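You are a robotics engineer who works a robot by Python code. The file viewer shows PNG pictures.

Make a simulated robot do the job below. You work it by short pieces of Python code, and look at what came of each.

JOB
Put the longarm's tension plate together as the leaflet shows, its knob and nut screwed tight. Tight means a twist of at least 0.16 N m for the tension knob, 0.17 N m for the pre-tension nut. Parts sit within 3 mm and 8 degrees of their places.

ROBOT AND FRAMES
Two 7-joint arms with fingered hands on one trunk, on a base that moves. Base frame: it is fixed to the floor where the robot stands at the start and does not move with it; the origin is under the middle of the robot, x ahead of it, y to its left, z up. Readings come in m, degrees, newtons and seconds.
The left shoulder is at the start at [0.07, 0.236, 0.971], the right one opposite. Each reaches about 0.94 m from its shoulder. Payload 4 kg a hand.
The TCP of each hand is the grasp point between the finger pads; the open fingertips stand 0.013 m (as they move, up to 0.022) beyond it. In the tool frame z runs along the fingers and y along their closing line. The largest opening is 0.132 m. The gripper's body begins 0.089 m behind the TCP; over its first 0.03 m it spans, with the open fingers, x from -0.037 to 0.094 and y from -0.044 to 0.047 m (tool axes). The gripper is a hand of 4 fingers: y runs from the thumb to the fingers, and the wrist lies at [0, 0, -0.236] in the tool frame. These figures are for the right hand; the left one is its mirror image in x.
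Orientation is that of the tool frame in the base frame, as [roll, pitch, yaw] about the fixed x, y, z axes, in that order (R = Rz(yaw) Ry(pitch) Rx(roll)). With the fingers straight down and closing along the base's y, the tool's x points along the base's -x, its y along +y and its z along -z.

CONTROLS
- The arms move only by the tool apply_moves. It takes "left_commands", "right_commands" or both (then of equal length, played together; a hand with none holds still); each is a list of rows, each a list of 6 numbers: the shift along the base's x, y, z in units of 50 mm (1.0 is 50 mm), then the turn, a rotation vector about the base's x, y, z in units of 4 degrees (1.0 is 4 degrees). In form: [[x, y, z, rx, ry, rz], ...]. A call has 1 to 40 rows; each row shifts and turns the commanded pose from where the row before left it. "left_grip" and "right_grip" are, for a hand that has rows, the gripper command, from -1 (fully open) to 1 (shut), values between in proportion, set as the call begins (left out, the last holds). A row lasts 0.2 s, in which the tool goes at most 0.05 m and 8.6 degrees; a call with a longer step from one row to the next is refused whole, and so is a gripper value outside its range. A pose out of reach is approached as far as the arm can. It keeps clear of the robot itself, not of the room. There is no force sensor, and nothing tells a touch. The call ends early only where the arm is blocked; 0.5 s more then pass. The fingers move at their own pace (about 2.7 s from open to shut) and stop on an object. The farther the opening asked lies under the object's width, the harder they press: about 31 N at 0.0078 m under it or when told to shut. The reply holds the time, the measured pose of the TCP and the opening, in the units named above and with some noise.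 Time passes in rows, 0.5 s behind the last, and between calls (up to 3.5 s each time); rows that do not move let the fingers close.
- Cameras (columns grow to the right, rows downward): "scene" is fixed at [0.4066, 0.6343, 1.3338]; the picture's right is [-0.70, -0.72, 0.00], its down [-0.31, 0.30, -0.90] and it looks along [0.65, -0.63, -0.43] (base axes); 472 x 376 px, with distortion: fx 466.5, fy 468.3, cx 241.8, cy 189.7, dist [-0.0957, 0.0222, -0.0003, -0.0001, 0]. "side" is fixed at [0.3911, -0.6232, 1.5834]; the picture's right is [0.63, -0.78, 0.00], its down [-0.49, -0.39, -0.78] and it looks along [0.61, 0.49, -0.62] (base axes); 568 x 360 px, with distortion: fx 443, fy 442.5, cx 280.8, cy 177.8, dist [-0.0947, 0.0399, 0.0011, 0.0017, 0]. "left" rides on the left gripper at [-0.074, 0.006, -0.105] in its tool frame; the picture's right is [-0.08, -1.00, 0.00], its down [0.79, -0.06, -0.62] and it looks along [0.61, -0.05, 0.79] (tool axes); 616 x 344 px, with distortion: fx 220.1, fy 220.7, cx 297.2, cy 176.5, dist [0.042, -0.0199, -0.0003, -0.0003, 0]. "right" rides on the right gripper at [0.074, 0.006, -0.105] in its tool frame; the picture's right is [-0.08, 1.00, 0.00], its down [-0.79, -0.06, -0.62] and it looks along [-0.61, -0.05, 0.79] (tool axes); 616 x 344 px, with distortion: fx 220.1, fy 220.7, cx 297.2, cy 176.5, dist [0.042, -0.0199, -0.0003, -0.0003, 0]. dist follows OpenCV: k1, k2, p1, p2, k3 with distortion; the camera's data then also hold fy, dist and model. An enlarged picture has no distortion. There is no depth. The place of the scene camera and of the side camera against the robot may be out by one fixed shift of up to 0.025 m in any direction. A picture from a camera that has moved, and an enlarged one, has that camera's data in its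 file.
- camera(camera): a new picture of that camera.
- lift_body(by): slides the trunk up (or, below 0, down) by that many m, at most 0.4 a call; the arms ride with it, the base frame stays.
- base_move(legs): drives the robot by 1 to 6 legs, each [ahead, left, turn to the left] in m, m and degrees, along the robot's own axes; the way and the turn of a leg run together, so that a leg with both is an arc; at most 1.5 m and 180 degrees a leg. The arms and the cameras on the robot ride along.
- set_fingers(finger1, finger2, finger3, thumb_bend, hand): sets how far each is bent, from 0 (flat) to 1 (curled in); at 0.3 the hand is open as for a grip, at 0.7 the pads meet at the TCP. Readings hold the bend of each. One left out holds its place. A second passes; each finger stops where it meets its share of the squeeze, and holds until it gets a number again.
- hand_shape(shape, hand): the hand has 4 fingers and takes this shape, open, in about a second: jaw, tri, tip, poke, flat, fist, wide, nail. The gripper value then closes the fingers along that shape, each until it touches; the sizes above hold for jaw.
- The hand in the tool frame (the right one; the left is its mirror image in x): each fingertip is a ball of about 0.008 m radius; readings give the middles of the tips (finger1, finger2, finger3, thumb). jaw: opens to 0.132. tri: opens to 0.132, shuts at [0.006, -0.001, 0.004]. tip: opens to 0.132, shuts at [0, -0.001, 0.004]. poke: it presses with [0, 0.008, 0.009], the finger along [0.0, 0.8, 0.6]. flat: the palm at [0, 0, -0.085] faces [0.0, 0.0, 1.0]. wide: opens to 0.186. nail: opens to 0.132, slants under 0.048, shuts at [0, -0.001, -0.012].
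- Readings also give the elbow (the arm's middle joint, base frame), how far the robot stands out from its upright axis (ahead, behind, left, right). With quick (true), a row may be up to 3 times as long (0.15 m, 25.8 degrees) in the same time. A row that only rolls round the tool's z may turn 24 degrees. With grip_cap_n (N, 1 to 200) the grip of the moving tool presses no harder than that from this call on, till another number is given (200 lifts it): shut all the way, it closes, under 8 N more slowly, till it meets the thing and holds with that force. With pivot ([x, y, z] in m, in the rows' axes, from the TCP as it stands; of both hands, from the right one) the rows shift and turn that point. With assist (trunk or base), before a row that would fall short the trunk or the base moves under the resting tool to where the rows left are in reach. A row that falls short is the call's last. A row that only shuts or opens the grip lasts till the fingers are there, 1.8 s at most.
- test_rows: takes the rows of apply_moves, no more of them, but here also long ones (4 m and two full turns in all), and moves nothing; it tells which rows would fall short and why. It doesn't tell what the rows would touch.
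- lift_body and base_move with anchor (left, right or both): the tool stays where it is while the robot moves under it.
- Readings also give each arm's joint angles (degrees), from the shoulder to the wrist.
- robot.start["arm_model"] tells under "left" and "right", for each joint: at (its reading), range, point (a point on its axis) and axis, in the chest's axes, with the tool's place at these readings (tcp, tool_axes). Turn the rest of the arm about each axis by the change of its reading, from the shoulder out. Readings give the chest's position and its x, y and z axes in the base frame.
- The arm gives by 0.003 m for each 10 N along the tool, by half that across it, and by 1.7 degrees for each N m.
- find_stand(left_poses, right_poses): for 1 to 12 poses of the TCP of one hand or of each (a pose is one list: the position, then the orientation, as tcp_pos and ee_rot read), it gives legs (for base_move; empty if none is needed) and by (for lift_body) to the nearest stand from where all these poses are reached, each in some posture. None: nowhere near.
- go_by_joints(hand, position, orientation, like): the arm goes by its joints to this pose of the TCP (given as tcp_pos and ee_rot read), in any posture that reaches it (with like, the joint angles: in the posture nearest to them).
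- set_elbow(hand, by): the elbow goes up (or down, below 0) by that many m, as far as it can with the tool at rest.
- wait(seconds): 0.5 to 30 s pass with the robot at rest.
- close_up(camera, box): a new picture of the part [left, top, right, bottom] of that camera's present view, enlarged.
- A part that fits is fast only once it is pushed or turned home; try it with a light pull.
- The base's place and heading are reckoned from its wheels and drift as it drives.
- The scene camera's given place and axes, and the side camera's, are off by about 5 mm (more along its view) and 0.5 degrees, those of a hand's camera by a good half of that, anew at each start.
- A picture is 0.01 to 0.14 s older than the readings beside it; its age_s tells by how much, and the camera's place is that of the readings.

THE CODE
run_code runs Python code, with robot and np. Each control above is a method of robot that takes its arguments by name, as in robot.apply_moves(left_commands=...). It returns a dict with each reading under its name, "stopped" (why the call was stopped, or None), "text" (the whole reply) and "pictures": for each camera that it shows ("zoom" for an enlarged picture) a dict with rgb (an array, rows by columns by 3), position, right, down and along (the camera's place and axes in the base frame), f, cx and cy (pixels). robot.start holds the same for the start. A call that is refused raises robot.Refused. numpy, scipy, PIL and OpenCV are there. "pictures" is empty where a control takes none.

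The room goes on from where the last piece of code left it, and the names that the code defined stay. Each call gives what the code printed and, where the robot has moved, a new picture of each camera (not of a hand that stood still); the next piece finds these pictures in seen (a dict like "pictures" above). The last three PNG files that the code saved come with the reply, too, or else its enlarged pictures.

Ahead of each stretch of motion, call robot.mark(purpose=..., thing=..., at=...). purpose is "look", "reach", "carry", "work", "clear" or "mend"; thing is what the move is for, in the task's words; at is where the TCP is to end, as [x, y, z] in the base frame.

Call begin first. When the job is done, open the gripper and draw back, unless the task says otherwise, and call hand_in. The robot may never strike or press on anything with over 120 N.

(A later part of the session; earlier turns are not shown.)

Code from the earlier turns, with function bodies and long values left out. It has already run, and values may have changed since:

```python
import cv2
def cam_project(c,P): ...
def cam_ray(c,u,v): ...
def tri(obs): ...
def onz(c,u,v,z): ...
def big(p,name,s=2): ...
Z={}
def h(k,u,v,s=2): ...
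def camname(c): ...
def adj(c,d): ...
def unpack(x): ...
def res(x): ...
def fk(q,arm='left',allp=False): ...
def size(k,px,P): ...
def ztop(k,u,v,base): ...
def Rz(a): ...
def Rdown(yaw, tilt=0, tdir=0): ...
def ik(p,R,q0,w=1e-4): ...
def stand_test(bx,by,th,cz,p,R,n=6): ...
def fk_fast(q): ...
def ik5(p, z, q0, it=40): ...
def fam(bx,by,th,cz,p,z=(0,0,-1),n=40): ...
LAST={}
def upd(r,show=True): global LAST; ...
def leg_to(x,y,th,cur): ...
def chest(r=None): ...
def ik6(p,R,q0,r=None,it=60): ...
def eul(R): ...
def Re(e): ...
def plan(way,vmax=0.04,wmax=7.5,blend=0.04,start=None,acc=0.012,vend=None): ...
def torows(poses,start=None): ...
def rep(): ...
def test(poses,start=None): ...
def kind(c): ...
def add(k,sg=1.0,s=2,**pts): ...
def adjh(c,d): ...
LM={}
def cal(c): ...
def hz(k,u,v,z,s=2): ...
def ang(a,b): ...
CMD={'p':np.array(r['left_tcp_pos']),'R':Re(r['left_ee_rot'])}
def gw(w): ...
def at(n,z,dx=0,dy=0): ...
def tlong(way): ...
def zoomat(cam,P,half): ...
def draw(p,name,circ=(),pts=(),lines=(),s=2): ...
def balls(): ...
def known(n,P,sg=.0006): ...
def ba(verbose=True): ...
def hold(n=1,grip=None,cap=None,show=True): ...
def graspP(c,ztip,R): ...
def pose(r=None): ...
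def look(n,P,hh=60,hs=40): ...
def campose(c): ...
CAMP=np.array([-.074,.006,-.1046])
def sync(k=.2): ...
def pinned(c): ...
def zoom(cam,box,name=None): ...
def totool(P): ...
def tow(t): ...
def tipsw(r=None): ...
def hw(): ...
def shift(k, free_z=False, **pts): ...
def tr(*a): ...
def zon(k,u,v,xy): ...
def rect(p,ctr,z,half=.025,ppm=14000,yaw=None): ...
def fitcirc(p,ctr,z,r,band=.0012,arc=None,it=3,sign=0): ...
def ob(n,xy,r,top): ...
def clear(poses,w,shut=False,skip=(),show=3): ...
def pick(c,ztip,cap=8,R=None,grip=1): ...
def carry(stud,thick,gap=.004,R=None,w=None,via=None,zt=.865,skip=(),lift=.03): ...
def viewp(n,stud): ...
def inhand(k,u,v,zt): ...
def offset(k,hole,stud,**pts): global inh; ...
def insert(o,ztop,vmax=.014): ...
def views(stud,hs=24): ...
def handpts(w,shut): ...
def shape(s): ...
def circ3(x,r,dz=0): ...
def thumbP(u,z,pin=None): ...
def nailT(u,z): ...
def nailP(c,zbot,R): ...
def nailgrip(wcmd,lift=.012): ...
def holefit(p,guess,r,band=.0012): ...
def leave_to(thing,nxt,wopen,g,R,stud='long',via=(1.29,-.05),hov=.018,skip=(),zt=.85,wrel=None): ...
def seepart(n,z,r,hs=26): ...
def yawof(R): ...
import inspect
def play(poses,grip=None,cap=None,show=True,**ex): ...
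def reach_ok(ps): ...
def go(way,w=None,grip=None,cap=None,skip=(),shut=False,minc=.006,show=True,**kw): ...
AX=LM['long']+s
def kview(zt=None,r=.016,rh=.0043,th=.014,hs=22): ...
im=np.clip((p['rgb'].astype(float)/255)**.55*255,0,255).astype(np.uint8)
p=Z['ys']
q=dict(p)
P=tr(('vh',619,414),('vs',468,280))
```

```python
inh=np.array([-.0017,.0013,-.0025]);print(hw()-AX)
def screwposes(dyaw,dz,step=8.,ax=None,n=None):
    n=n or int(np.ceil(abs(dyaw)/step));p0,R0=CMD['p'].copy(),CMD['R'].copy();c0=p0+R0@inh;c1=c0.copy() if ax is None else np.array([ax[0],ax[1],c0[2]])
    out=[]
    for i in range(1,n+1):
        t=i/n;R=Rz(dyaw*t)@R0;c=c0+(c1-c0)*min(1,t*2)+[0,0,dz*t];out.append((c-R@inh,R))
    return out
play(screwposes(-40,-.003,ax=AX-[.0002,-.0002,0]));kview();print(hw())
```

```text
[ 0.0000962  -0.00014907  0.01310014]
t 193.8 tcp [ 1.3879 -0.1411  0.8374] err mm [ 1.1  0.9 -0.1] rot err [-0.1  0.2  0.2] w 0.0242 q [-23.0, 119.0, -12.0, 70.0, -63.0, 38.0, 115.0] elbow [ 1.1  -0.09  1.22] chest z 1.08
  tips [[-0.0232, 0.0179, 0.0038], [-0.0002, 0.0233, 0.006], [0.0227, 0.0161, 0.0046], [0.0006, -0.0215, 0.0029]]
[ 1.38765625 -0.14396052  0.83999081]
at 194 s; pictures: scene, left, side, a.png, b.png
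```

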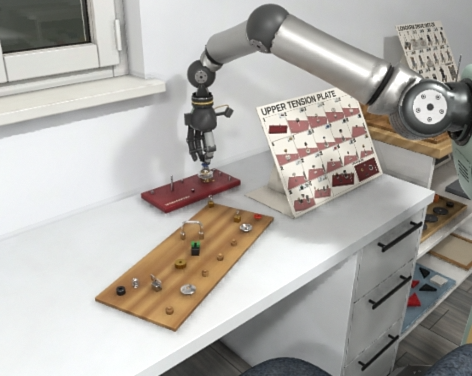

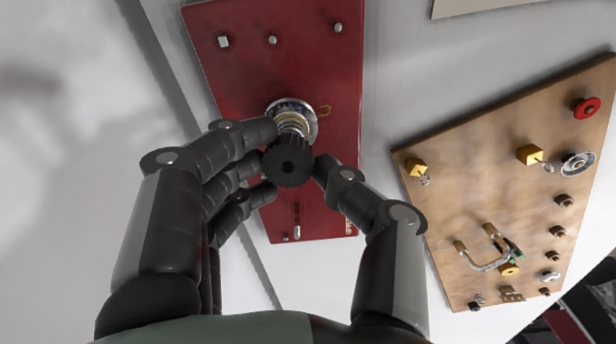

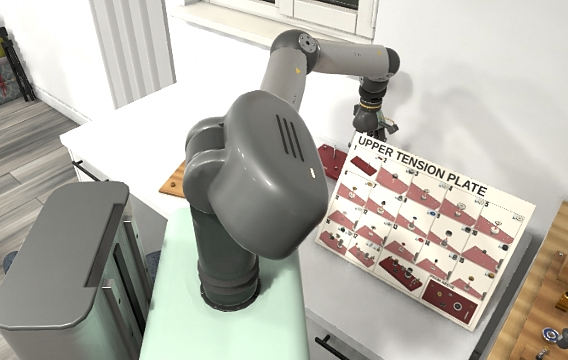

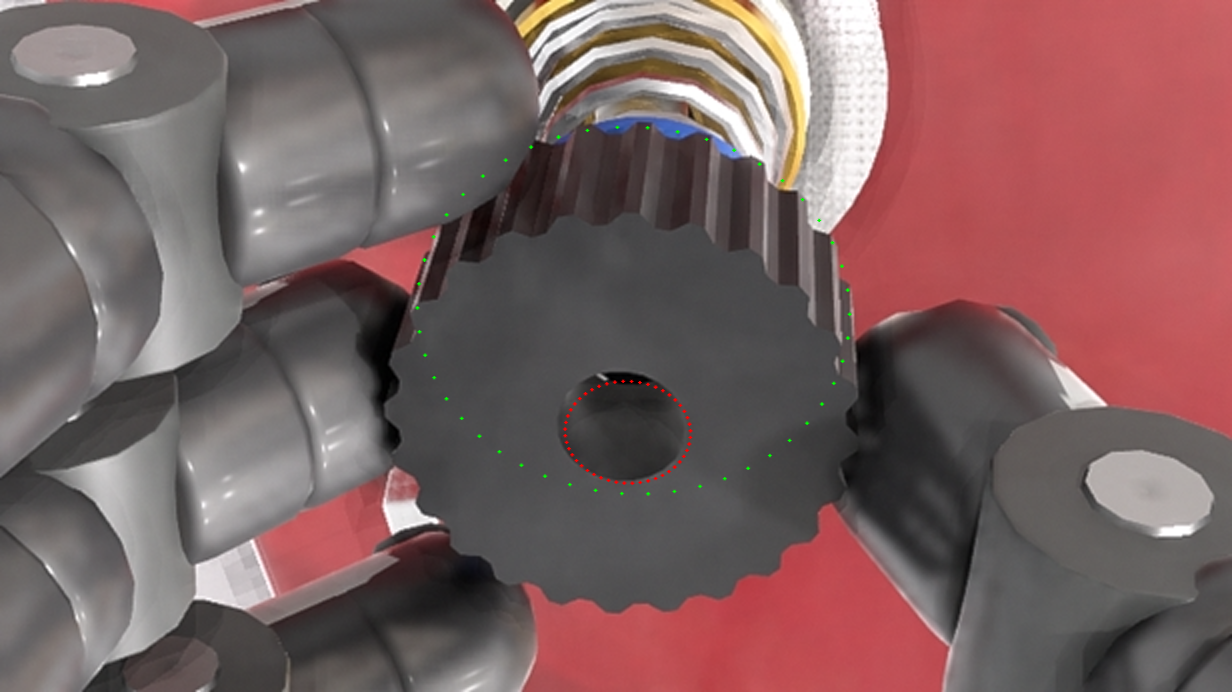

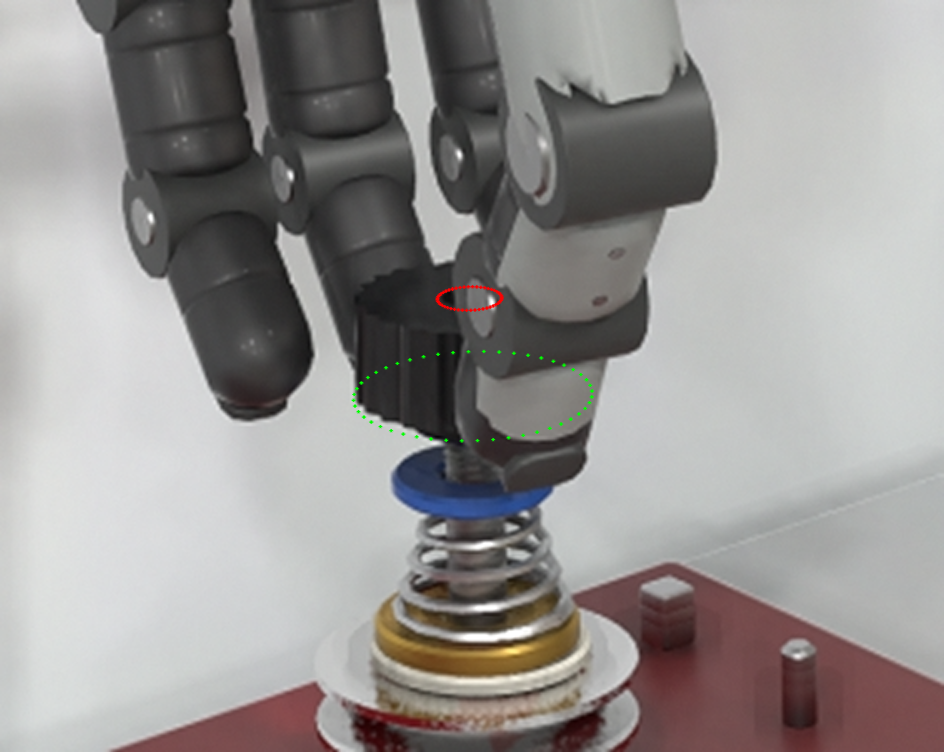

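```python
inh=np.array([-.0017,.0015,-.0027])
ps=screwposes(-110,-.003,step=16,ax=AX-[.0004,-.0003,0])
try: test(ps)
except Exception as e: print(e);ps=screwposes(-110,-.003,step=8.5,ax=AX-[.0004,-.0003,0])
play(ps);kview();print(hw())
```

```text
every row is in reach
left fingertips at the last pose, as now bent (base frame): [[1.361, -0.144, 0.83], [1.377, -0.162, 0.828], [1.399, -0.169, 0.83], [1.402, -0.126, 0.831]]
t 195.6 tcp [ 1.3913 -0.145   0.8354] err mm [ 1.6 -1.4  0.9] rot err [-0.2  0.1  0.3] w 0.0241 q [-28.0, 132.0, -32.0, 76.0, -28.0, 49.0, 29.0] elbow [ 1.09 -0.14  1.26] chest z 1.0805
  tips [[-0.023, 0.016, 0.0041], [-0.0002, 0.0233, 0.006], [0.0234, 0.0149, 0.0037], [0.0006, -0.0215, 0.0029]]
[ 1.38745625 -0.14386052  0.83719081]
at 196 s; pictures: scene, left, side, a.png, b.png
```

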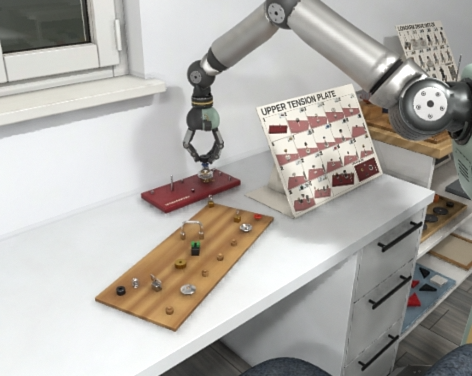

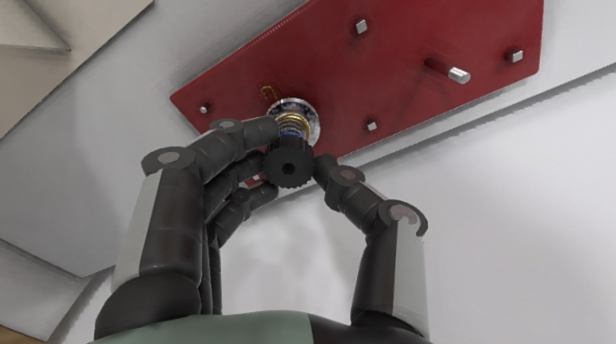

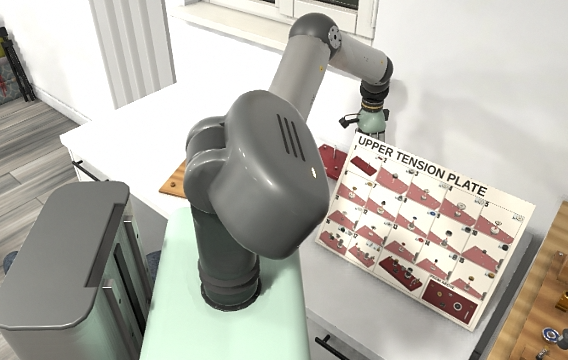

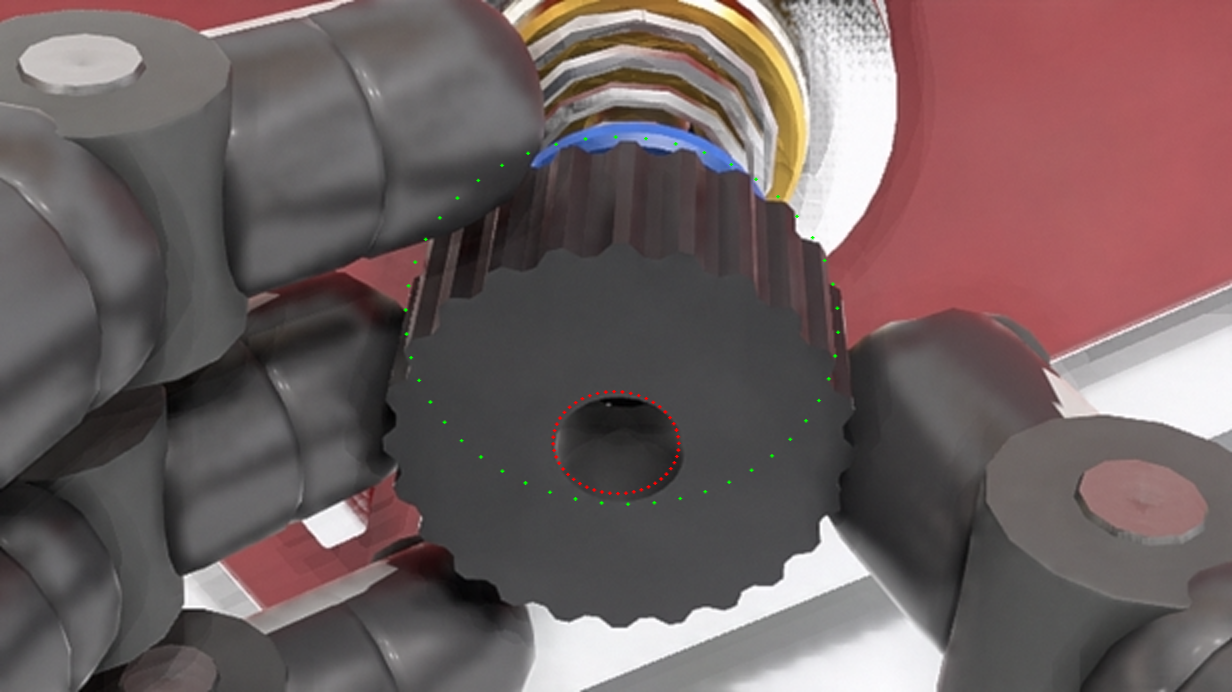

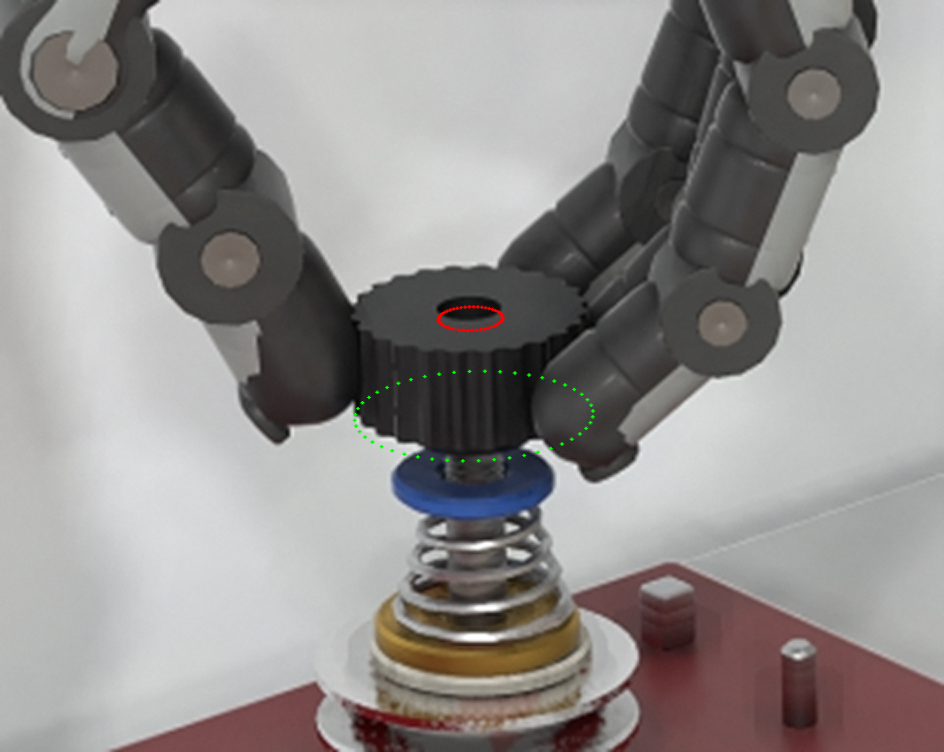

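```python
print([l for l in LAST['text'].split('\n') if 'allow a turn' in l])
print(zon('vs',469,307,LM['long']))
ps=screwposes(-180,-.0003,step=20,ax=AX-[.0004,-.0003,0]);print(clear(ps,.03,True,('long','Lstack2')))
if reach_ok(ps):play(ps);kview();print(hw());print([l for l in LAST['text'].split('\n') if 'allow a turn' in l])
```

```text
["left joints allow a turn about the tool's z of: [260.0, -180.0]"]
[ 1.38683901 -0.1432056   0.83909225]
[('wall', 31.4, 'cam'), ('Lstack', 32.2, 'f'), ('sill', 43.6, 'body')]
t 198.0 tcp [ 1.3837 -0.1432  0.8341] err mm [-1.5  0.9 -0.1] rot err [-0.1 -0.2  0.1] w 0.0238 q [-47.0, 146.0, -60.0, 76.0, 39.0, 46.0, -108.0] elbow [ 1.11 -0.24  1.26] chest z 1.0808
  tips [[-0.023, 0.0168, 0.0037], [0.0005, 0.0218, 0.005], [0.0238, 0.016, 0.0035], [0.0001, -0.022, 0.0047]]
[ 1.38745625 -0.14386052  0.83689081]
["left joints allow a turn about the tool's z of: [70.0, -360.0]"]
at 198 s; pictures: scene, left, side, a.png, b.png
```

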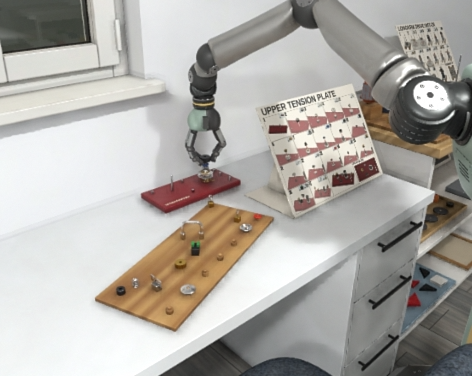

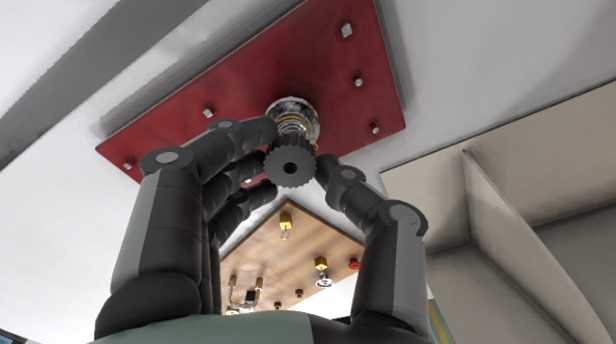

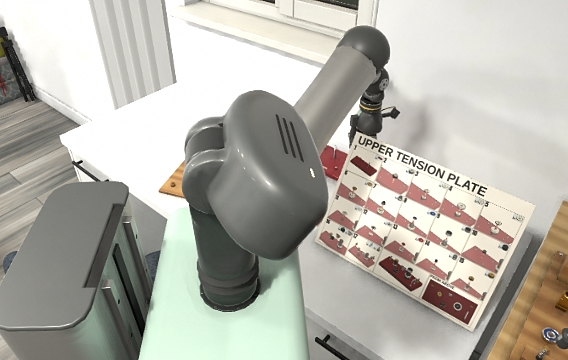

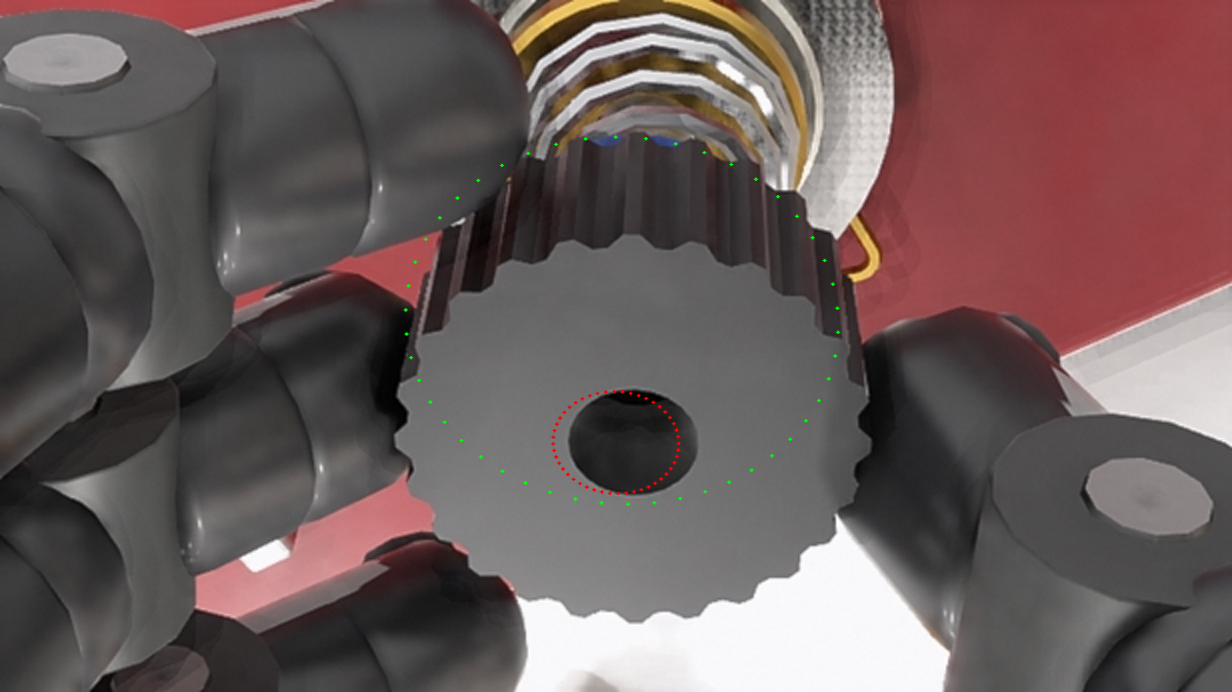

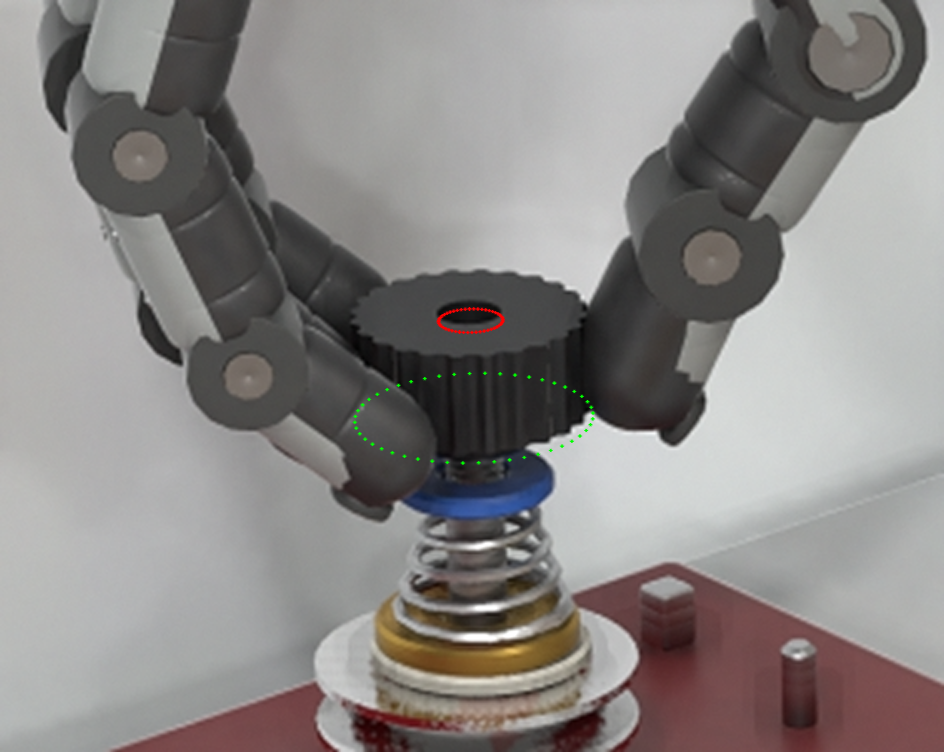

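```python
def ramp(total,vmax=23.,acc=9.):
    n=1
    while True:
        v=np.array([min(vmax,acc*(i+.8),acc*(n-i-.2)) for i in range(n)])
        if v.sum()>=abs(total):break
        n+=1
    return np.cumsum(v)/v.sum()
SC=dict(yaw=-35.,ax=np.array([1.38716,-.14426]),top=.8390,inh=np.array([0,.0007,-.0027]),pitch=.00125,wo=.044,wc=.022,cap=12,tilt=(0,0))
def spose(yaw,top):
    R=Rdown(yaw,*SC['tilt']);return np.array([*SC['ax'],top])-R@SC['inh'],R
def unwind(y1):
    y0=SC['yaw'];p0=CMD['p'].copy();d=p0-spose(y0,SC['top'])[0];ps=[(p0,CMD['R'].copy())]
    for t in ramp(y1-y0):
        p,R=spose(y0+(y1-y0)*t,SC['top']);ps.append((p+d*max(0,1-4*t),R))
    assert reach_ok(ps);play(ps,grip=gw(SC['wo']),show=False);SC['yaw']=y1
def turn(y1,close=True,vmax=20.,pitch=None,show=True):
    y0=SC['yaw'];dz=(SC['pitch'] if pitch is None else pitch)*(y1-y0)/360;ps=[(CMD['p'].copy(),CMD['R'].copy())] if close else []
    ps+=[spose(y0+(y1-y0)*t,SC['top']+dz*t) for t in ramp(y1-y0,vmax,7)]
    assert reach_ok(ps);play(ps,grip=gw(SC['wc']),cap=SC['cap'],show=show);SC['yaw']=y1;SC['top']+=dz
inh=SC['inh'].copy()
unwind(305);rep();turn(-55);kview();print(hw())
```

```text
t 203.1 tcp [ 1.387  -0.1436  0.8352] err mm [ 0.4  1.1 -1.1] rot err [-0.1  0.2  0.3] w 0.0448 q [-25.0, 113.0, 1.0, 66.0, -75.0, 29.0, 158.0] elbow [ 1.1  -0.08  1.19] chest z 1.081
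  tips [[-0.0229, 0.0308, 0.0062], [-0.0002, 0.0297, 0.0063], [0.0229, 0.0301, 0.0049], [-0.0002, -0.032, 0.003]]
t 208.7 tcp [ 1.3863 -0.1443  0.8354] err mm [-0.3  0.4  0.4] rot err [-0.2  0.1 -0.3] w 0.0237 q [-46.0, 146.0, -59.0, 76.0, 37.0, 46.0, -130.0] elbow [ 1.11 -0.24  1.26] chest z 1.0805
  tips [[-0.0232, 0.0163, 0.0039], [0.0008, 0.0222, 0.006], [0.0228, 0.0162, 0.0044], [-0.0001, -0.0206, 0.0034]]
[ 1.38716 -0.14426  0.83775]
at 209 s; pictures: scene, left, side, a.png, b.png
```

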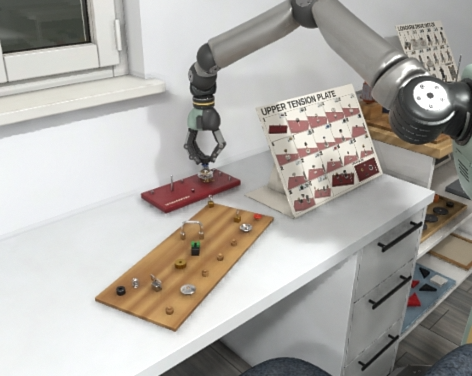

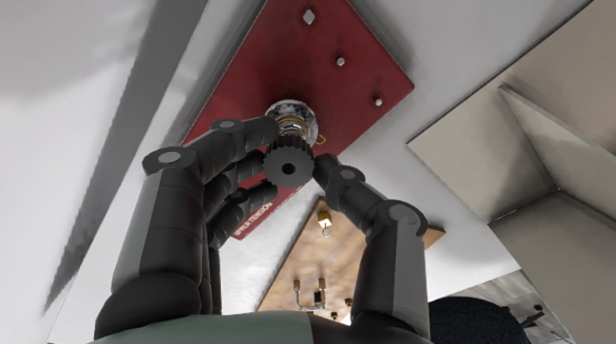

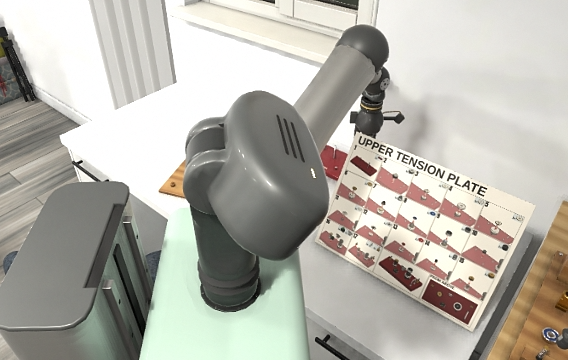

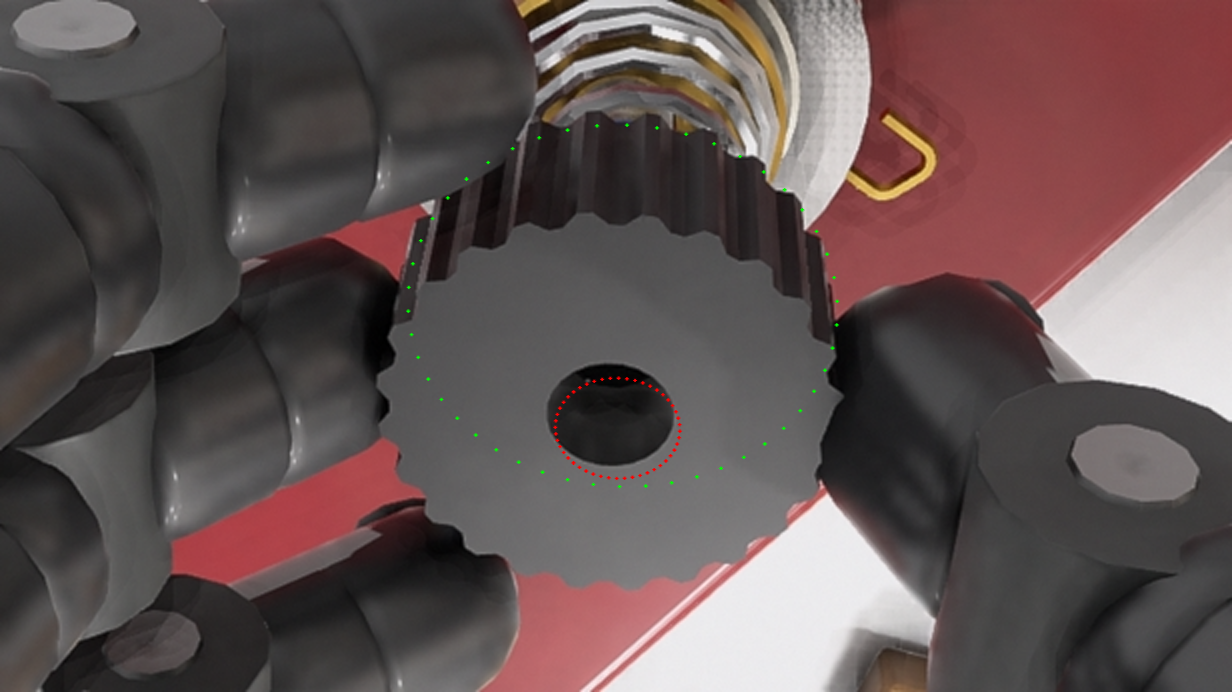

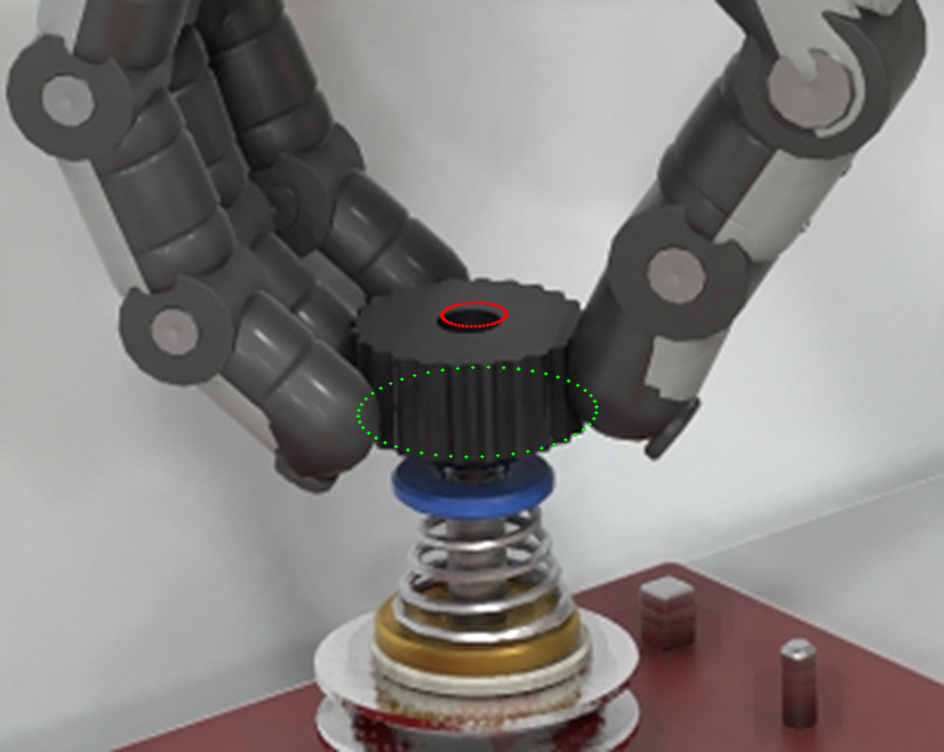

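```python
SC['top']-=.0005;SC['ax']=np.array([1.3874,-.1440])
for i in range(2):
    unwind(305);turn(-85)
    kview();print(hw())
```

```text
t 219.6 tcp [ 1.386  -0.142   0.8319] err mm [-0.7  2.1 -1.3] rot err [ 0.1  0.2 -0.4] w 0.025 q [-50.0, 147.0, -62.0, 75.0, 45.0, 44.0, -155.0] elbow [ 1.11 -0.25  1.25] chest z 1.0805
  tips [[-0.0225, 0.0139, 0.0029], [0.0002, 0.0231, 0.0053], [0.0231, 0.0135, 0.003], [0.0002, -0.021, 0.003]]
[ 1.3874     -0.144       0.83589583]
t 230.9 tcp [ 1.3858 -0.1434  0.8314] err mm [-0.9  0.7 -0.4] rot err [-0.1  0.2  0.2] w 0.0249 q [-50.0, 147.0, -62.0, 74.0, 46.0, 44.0, -154.0] elbow [ 1.11 -0.25  1.24] chest z 1.0811
  tips [[-0.0235, 0.0139, 0.0041], [0.0, 0.0229, 0.0059], [0.0229, 0.0152, 0.0029], [-0.0002, -0.0219, 0.0025]]
[ 1.3874     -0.144       0.83454167]
at 231 s; pictures: scene, left, side, a.png, b.png
```

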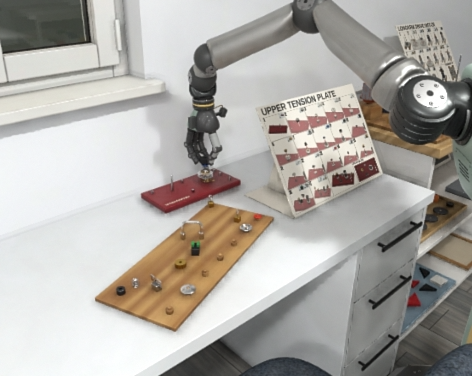

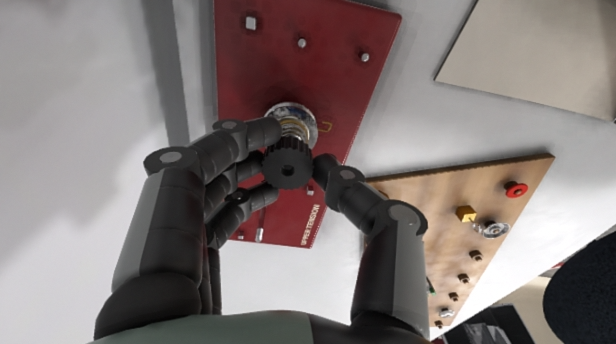

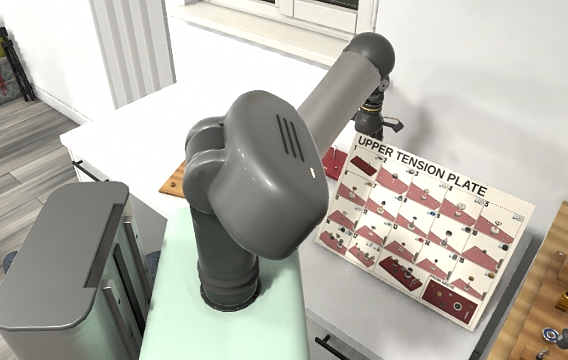

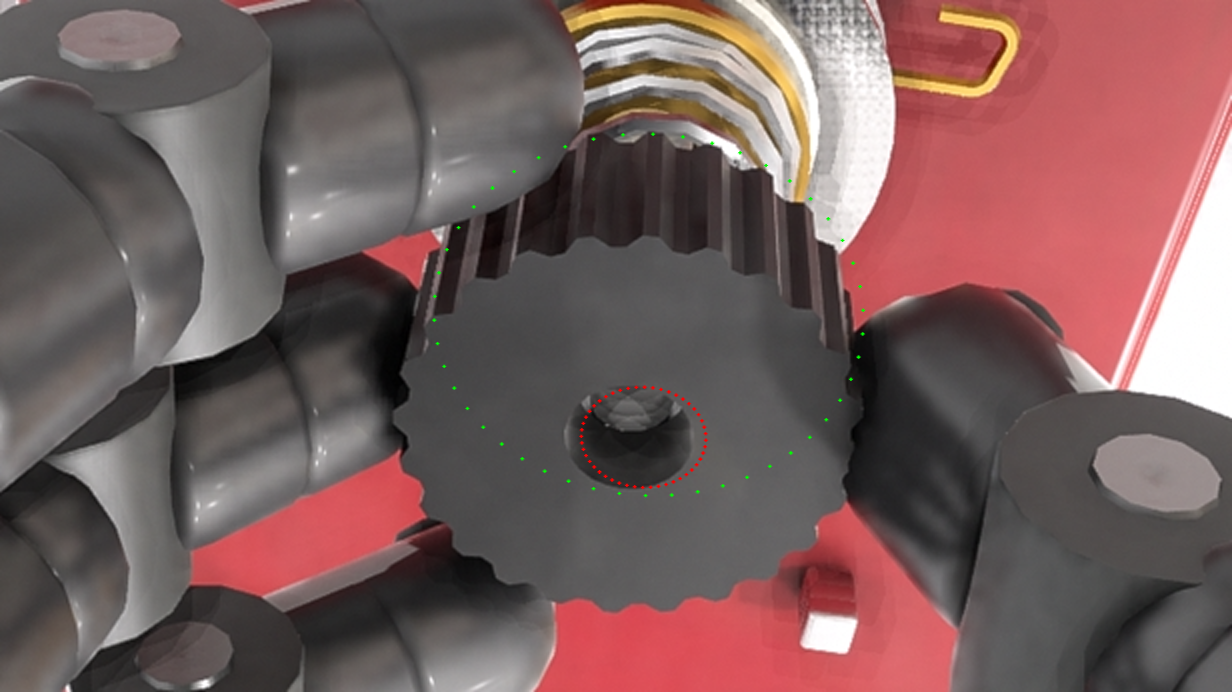

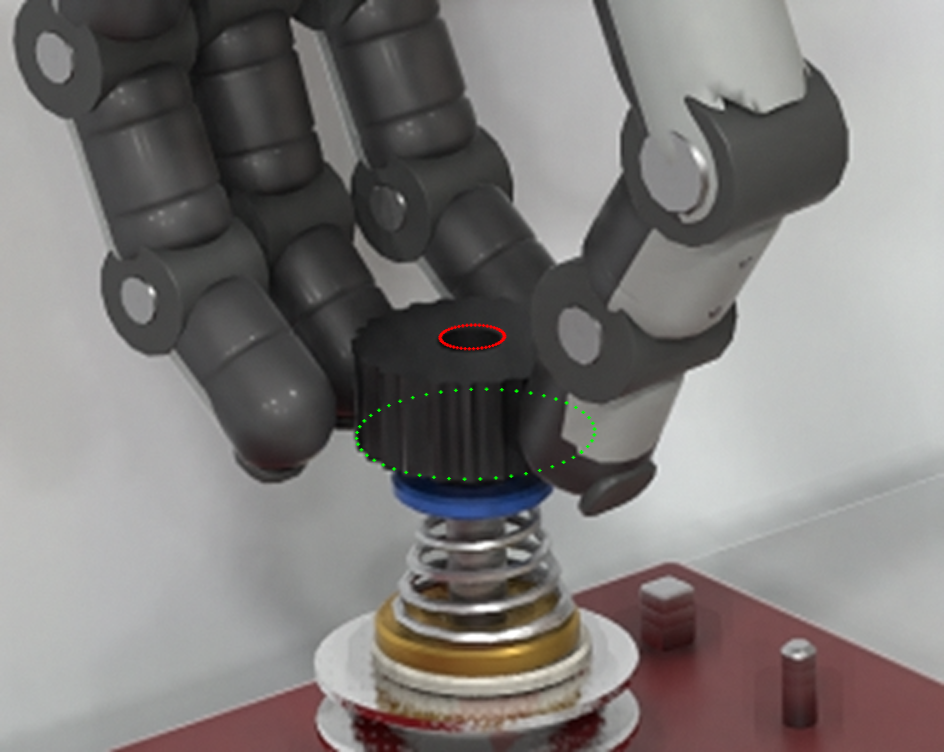

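```python
def flute(r=.0154,N=24,rh=.0043):
    p=zoomat('left',hw(),52);c,rr,q=fitcirc(p,hw(),hw()[2],rh,.002,arc=(yawof(CMD['R'])+180,110))
    th=np.radians(np.arange(0,360,.5));a=np.radians(yawof(CMD['R']))+th
    P=c+r*np.stack([np.cos(a),np.sin(a),0*a],1);uv=cam_project(cal(p),P).astype(np.float32)
    v=cv2.remap(p['rgb'].astype(np.float32),uv[None,:,0],uv[None,:,1],cv2.INTER_LINEAR)[0]
    p0=cam_project(cal(p),c+.7*(P-c)).astype(np.float32);v0=cv2.remap(p['rgb'].astype(np.float32),p0[None,:,0],p0[None,:,1],cv2.INTER_LINEAR)[0]
    d=np.linalg.norm(v-v0,axis=1);m=np.exp(-((np.degrees(th)-180)/35)**2);d=d-np.sum(d*m)/m.sum()
    sp={n:abs(np.sum(d*m*np.exp(1j*n*th))) for n in range(16,33)}
    return round(float(np.degrees(np.angle(np.sum(d*m*np.exp(1j*N*th))))/N),2),max(sp,key=sp.get),(totool(c)*1e3).round(2)
REF={}
def platepos(store=False):
    out=[]
    for n in ('pL','q2'):
        c=cal(robot.camera(camera='scene')['pictures']['scene']);u,v=np.round(cam_project(c,LM[n])[0]).astype(int)
        g=cv2.cvtColor(zoom('scene',[int(u-39),int(v-31),int(u+39),int(v+31)])['rgb'],cv2.COLOR_RGB2GRAY).astype(np.float32);H,W=g.shape
        if store:REF[n]=g[H//2-18:H//2+34,W//2-18:W//2+18].copy()
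        m=cv2.matchTemplate(g,REF[n],cv2.TM_CCOEFF_NORMED);y,x=np.unravel_index(m.argmax(),m.shape);out.append((n,int(x-(W//2-18)),int(y-(H//2-18)),round(float(m.max()),2)))
    return out
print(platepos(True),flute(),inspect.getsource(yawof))
SC['cap']=8
unwind(305);hold(2,grip=gw(SC['wc']),cap=8);f0=flute();turn(65,close=False);print(f0,flute(),platepos());kview();print(hw())
```

```text
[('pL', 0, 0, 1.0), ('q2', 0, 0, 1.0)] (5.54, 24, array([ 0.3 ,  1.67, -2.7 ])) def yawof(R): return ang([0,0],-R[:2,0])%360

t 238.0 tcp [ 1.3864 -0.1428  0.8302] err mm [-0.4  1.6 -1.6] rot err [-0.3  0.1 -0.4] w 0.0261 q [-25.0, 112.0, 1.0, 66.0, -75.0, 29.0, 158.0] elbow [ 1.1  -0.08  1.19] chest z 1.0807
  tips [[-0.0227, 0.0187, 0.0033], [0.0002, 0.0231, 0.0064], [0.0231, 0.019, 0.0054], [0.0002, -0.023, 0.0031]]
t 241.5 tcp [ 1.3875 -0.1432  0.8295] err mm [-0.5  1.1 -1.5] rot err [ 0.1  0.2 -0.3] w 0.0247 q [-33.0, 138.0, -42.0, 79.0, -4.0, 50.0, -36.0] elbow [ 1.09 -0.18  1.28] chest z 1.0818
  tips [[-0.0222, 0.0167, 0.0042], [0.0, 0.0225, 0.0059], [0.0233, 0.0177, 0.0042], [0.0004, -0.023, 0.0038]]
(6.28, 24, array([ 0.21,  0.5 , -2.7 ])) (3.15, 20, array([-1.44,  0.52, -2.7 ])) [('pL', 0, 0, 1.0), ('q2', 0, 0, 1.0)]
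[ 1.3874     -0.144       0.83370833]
at 241 s; pictures: scene, left, side, a.png, b.png
```

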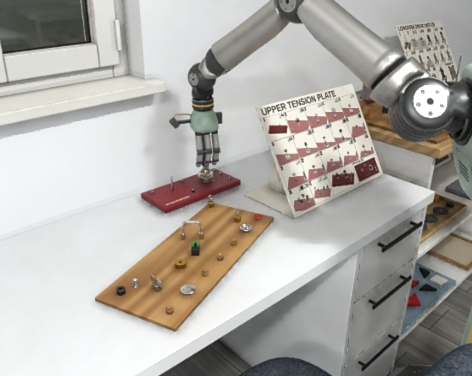

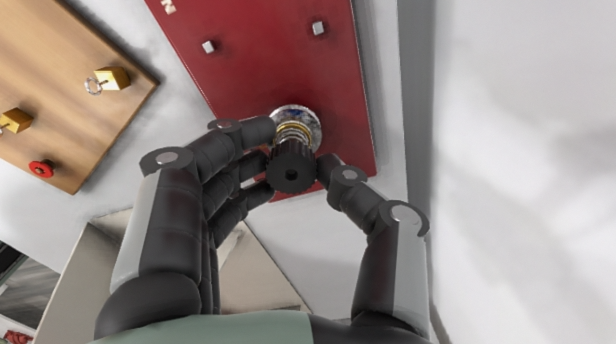

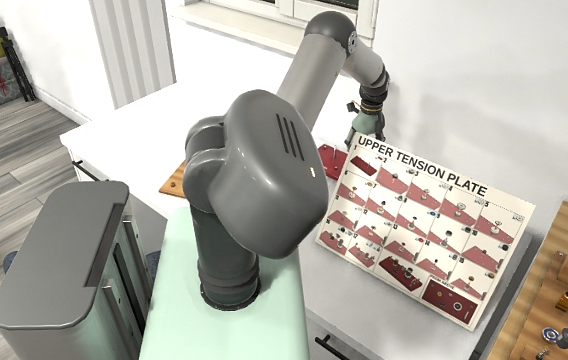

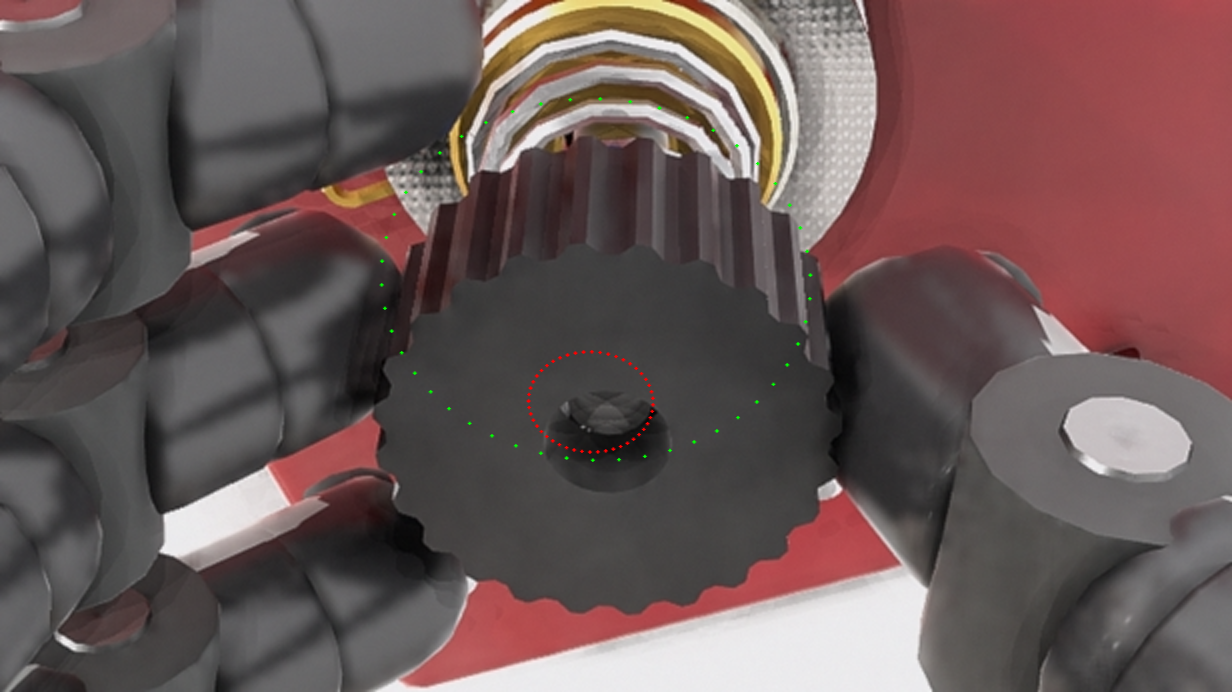

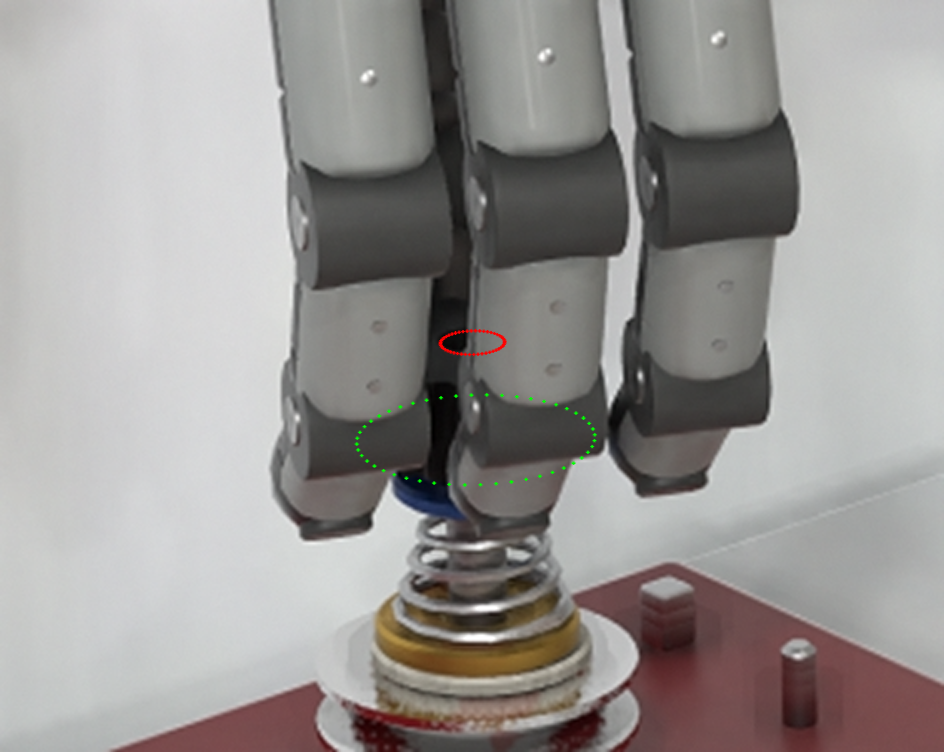

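```python
Z['xh']=zoom('left',[140,0,460,200]);draw(Z['xh'],'a.png',[(hw(),.0043,'h',(255,0,0))]+balls(),pts=[LM[k] for k in ('q1','q2','pR','pM','pF','pL','short')],lines=[(LM['long'],LM['longB'])])
Z['xs']=zoomat('scene',hw(),40);draw(Z['xs'],'b.png',balls())
ps_=np.array([robot.camera(camera='left')['pictures']['left']['position'] for i in range(12)]);print(((ps_.mean(0)-(CMD['p']+CMD['R']@CAMP))*1e3).round(2),ps_.std(0)*1e3)
print(LAST['text'])
```

```text
[-0.37  1.09 -2.21] [0. 0. 0.]
time: 241.5
left_tcp_pos: [1.3875, -0.1432, 0.8295]
left_ee_rot: [179.8, 0.0, -115.3]
left_width: 0.0247
left_shape: jaw
left_bend: [0.65, 0.61, 0.65, 0.62]
left_fingertips: [[-0.0222, 0.0167, 0.0042], [0.0, 0.0225, 0.0059], [0.0233, 0.0177, 0.0042], [0.0004, -0.023, 0.0038]]
left_joint angles: [-33.1, 138.3, -42.2, 78.7, -4.1, 50.0, -36.4]
left_elbow: [1.0907, -0.179, 1.2754]
right_tcp_pos: [0.7949, -0.7697, 1.1122]
right_ee_rot: [-179.8, -0.1, 131.6]
right_width: 0.1318
right_shape: jaw
right_bend: [0.3, 0.3, 0.3, 0.3]
right_fingertips: [[0.0229, 0.0742, 0.0056], [0.0003, 0.0742, 0.0059], [-0.0229, 0.0743, 0.005], [0.0003, -0.0753, 0.0038]]
right_joint angles: [154.7, 18.4, -123.0, 94.1, -83.8, 58.9, 60.1]
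right_elbow: [0.4978, -0.7183, 1.3769]
left joints allow a turn about the tool's z of: [170.0, -260.0]
trunk travel left (down, up): [-0.56, 0.38]
robot x, y, heading: [0.5819, -0.3329, -48.2]
stands out: [0.52, 0.288, 0.822, 0.395]
chest position: [0.5871, -0.3343, 1.0818]
chest axes: [[0.6645, -0.7472, -0.003], [0.7472, 0.6645, -0.0021], [0.0035, -0.0008, 1.0]]
at 241 s; pictures: a.png, b.png
```

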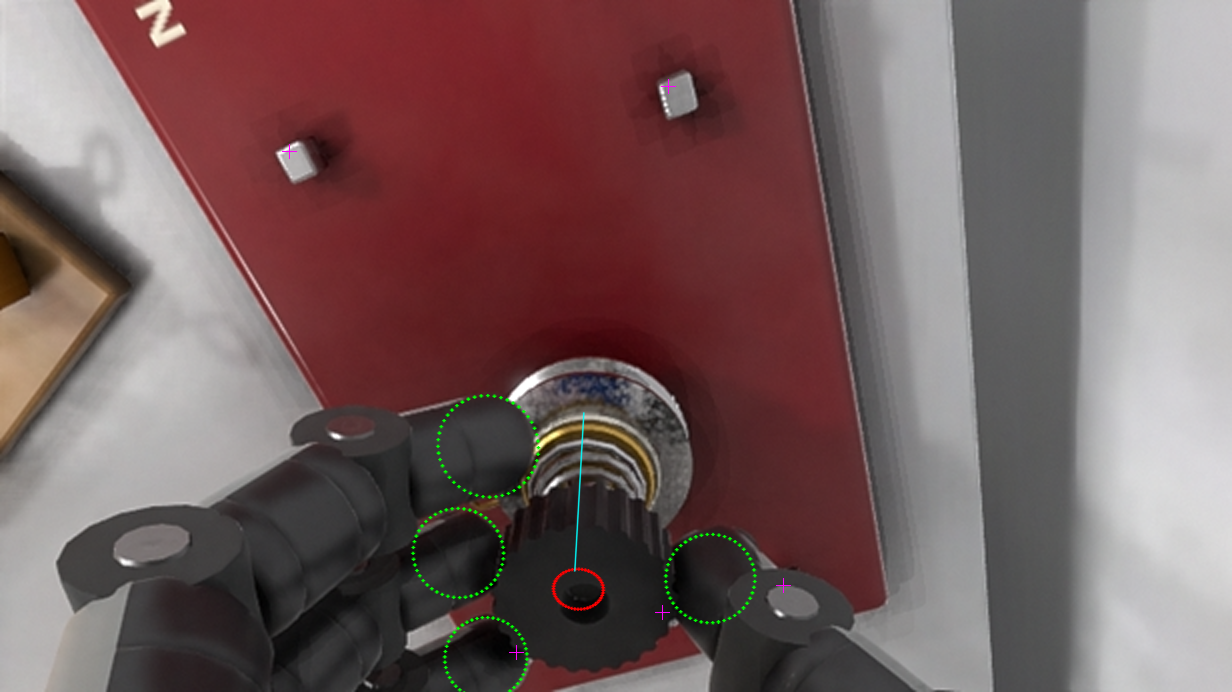

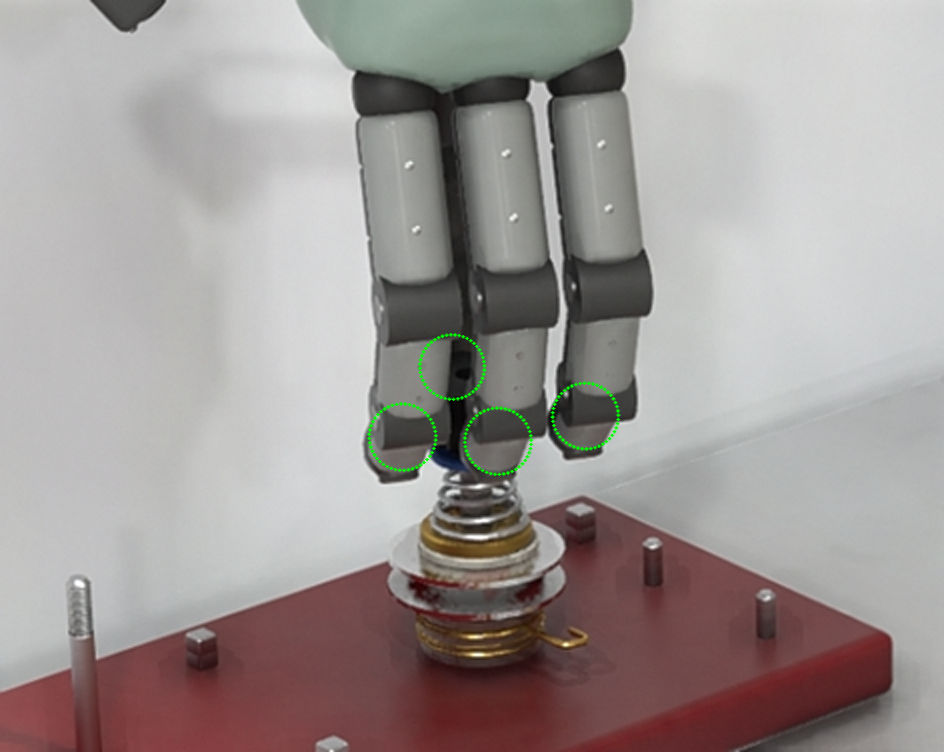

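```python
def flute(r=.0154,N=24,R0=.0156):
    p=zoomat('left',hw(),52);y=yawof(CMD['R']);c=hw()
    c,rr,q=fitcirc(p,c,c[2],R0,.004,arc=(y+180,60),it=1);c2,rr,q=fitcirc(p,c,c[2],R0,.0012,arc=(y+180,70),it=2)
    Z['f']=p;return c2
def phase(k,u,v,N=24,r=.0154):
    p=Z[k];c=hz(k,u,v,hw()[2]);th=np.radians(np.arange(0,360,.5));a=np.radians(yawof(CMD['R']))+th
    P=c+r*np.stack([np.cos(a),np.sin(a),0*a],1);uv=cam_project(cal(p),P).astype(np.float32);im=p['rgb'].astype(np.float32)
    v=cv2.remap(im,uv[None,:,0],uv[None,:,1],cv2.INTER_LINEAR)[0]
    p0=cam_project(cal(p),c+.7*(P-c)).astype(np.float32);v0=cv2.remap(im,p0[None,:,0],p0[None,:,1],cv2.INTER_LINEAR)[0]
    d=np.linalg.norm(v-v0,axis=1);m=np.exp(-((np.degrees(th)-180)/30)**2);d=d-np.sum(d*m)/m.sum()
    return round(float(np.degrees(np.angle(np.sum(d*m*np.exp(1j*N*th))))/N),2)
print(phase('vh',607,441))
turn(-55,close=False);print(platepos());kview();print(hw())
```

```text
3.04
t 243.8 tcp [ 1.3858 -0.1454  0.8292] err mm [-1.  -1.  -1.4] rot err [-0.3  0.  -0.1] w 0.0235 q [-46.0, 145.0, -57.0, 76.0, 35.0, 46.0, -131.0] elbow [ 1.11 -0.24  1.26] chest z 1.0809
  tips [[-0.023, 0.0165, 0.0039], [-0.0004, 0.0228, 0.0064], [0.0229, 0.0156, 0.0039], [0.0002, -0.0222, 0.0027]]
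[('pL', 0, 0, 1.0), ('q2', 0, 0, 1.0)]
[ 1.3874     -0.144       0.83329167]
at 244 s; pictures: scene, left, side, a.png, b.png
```

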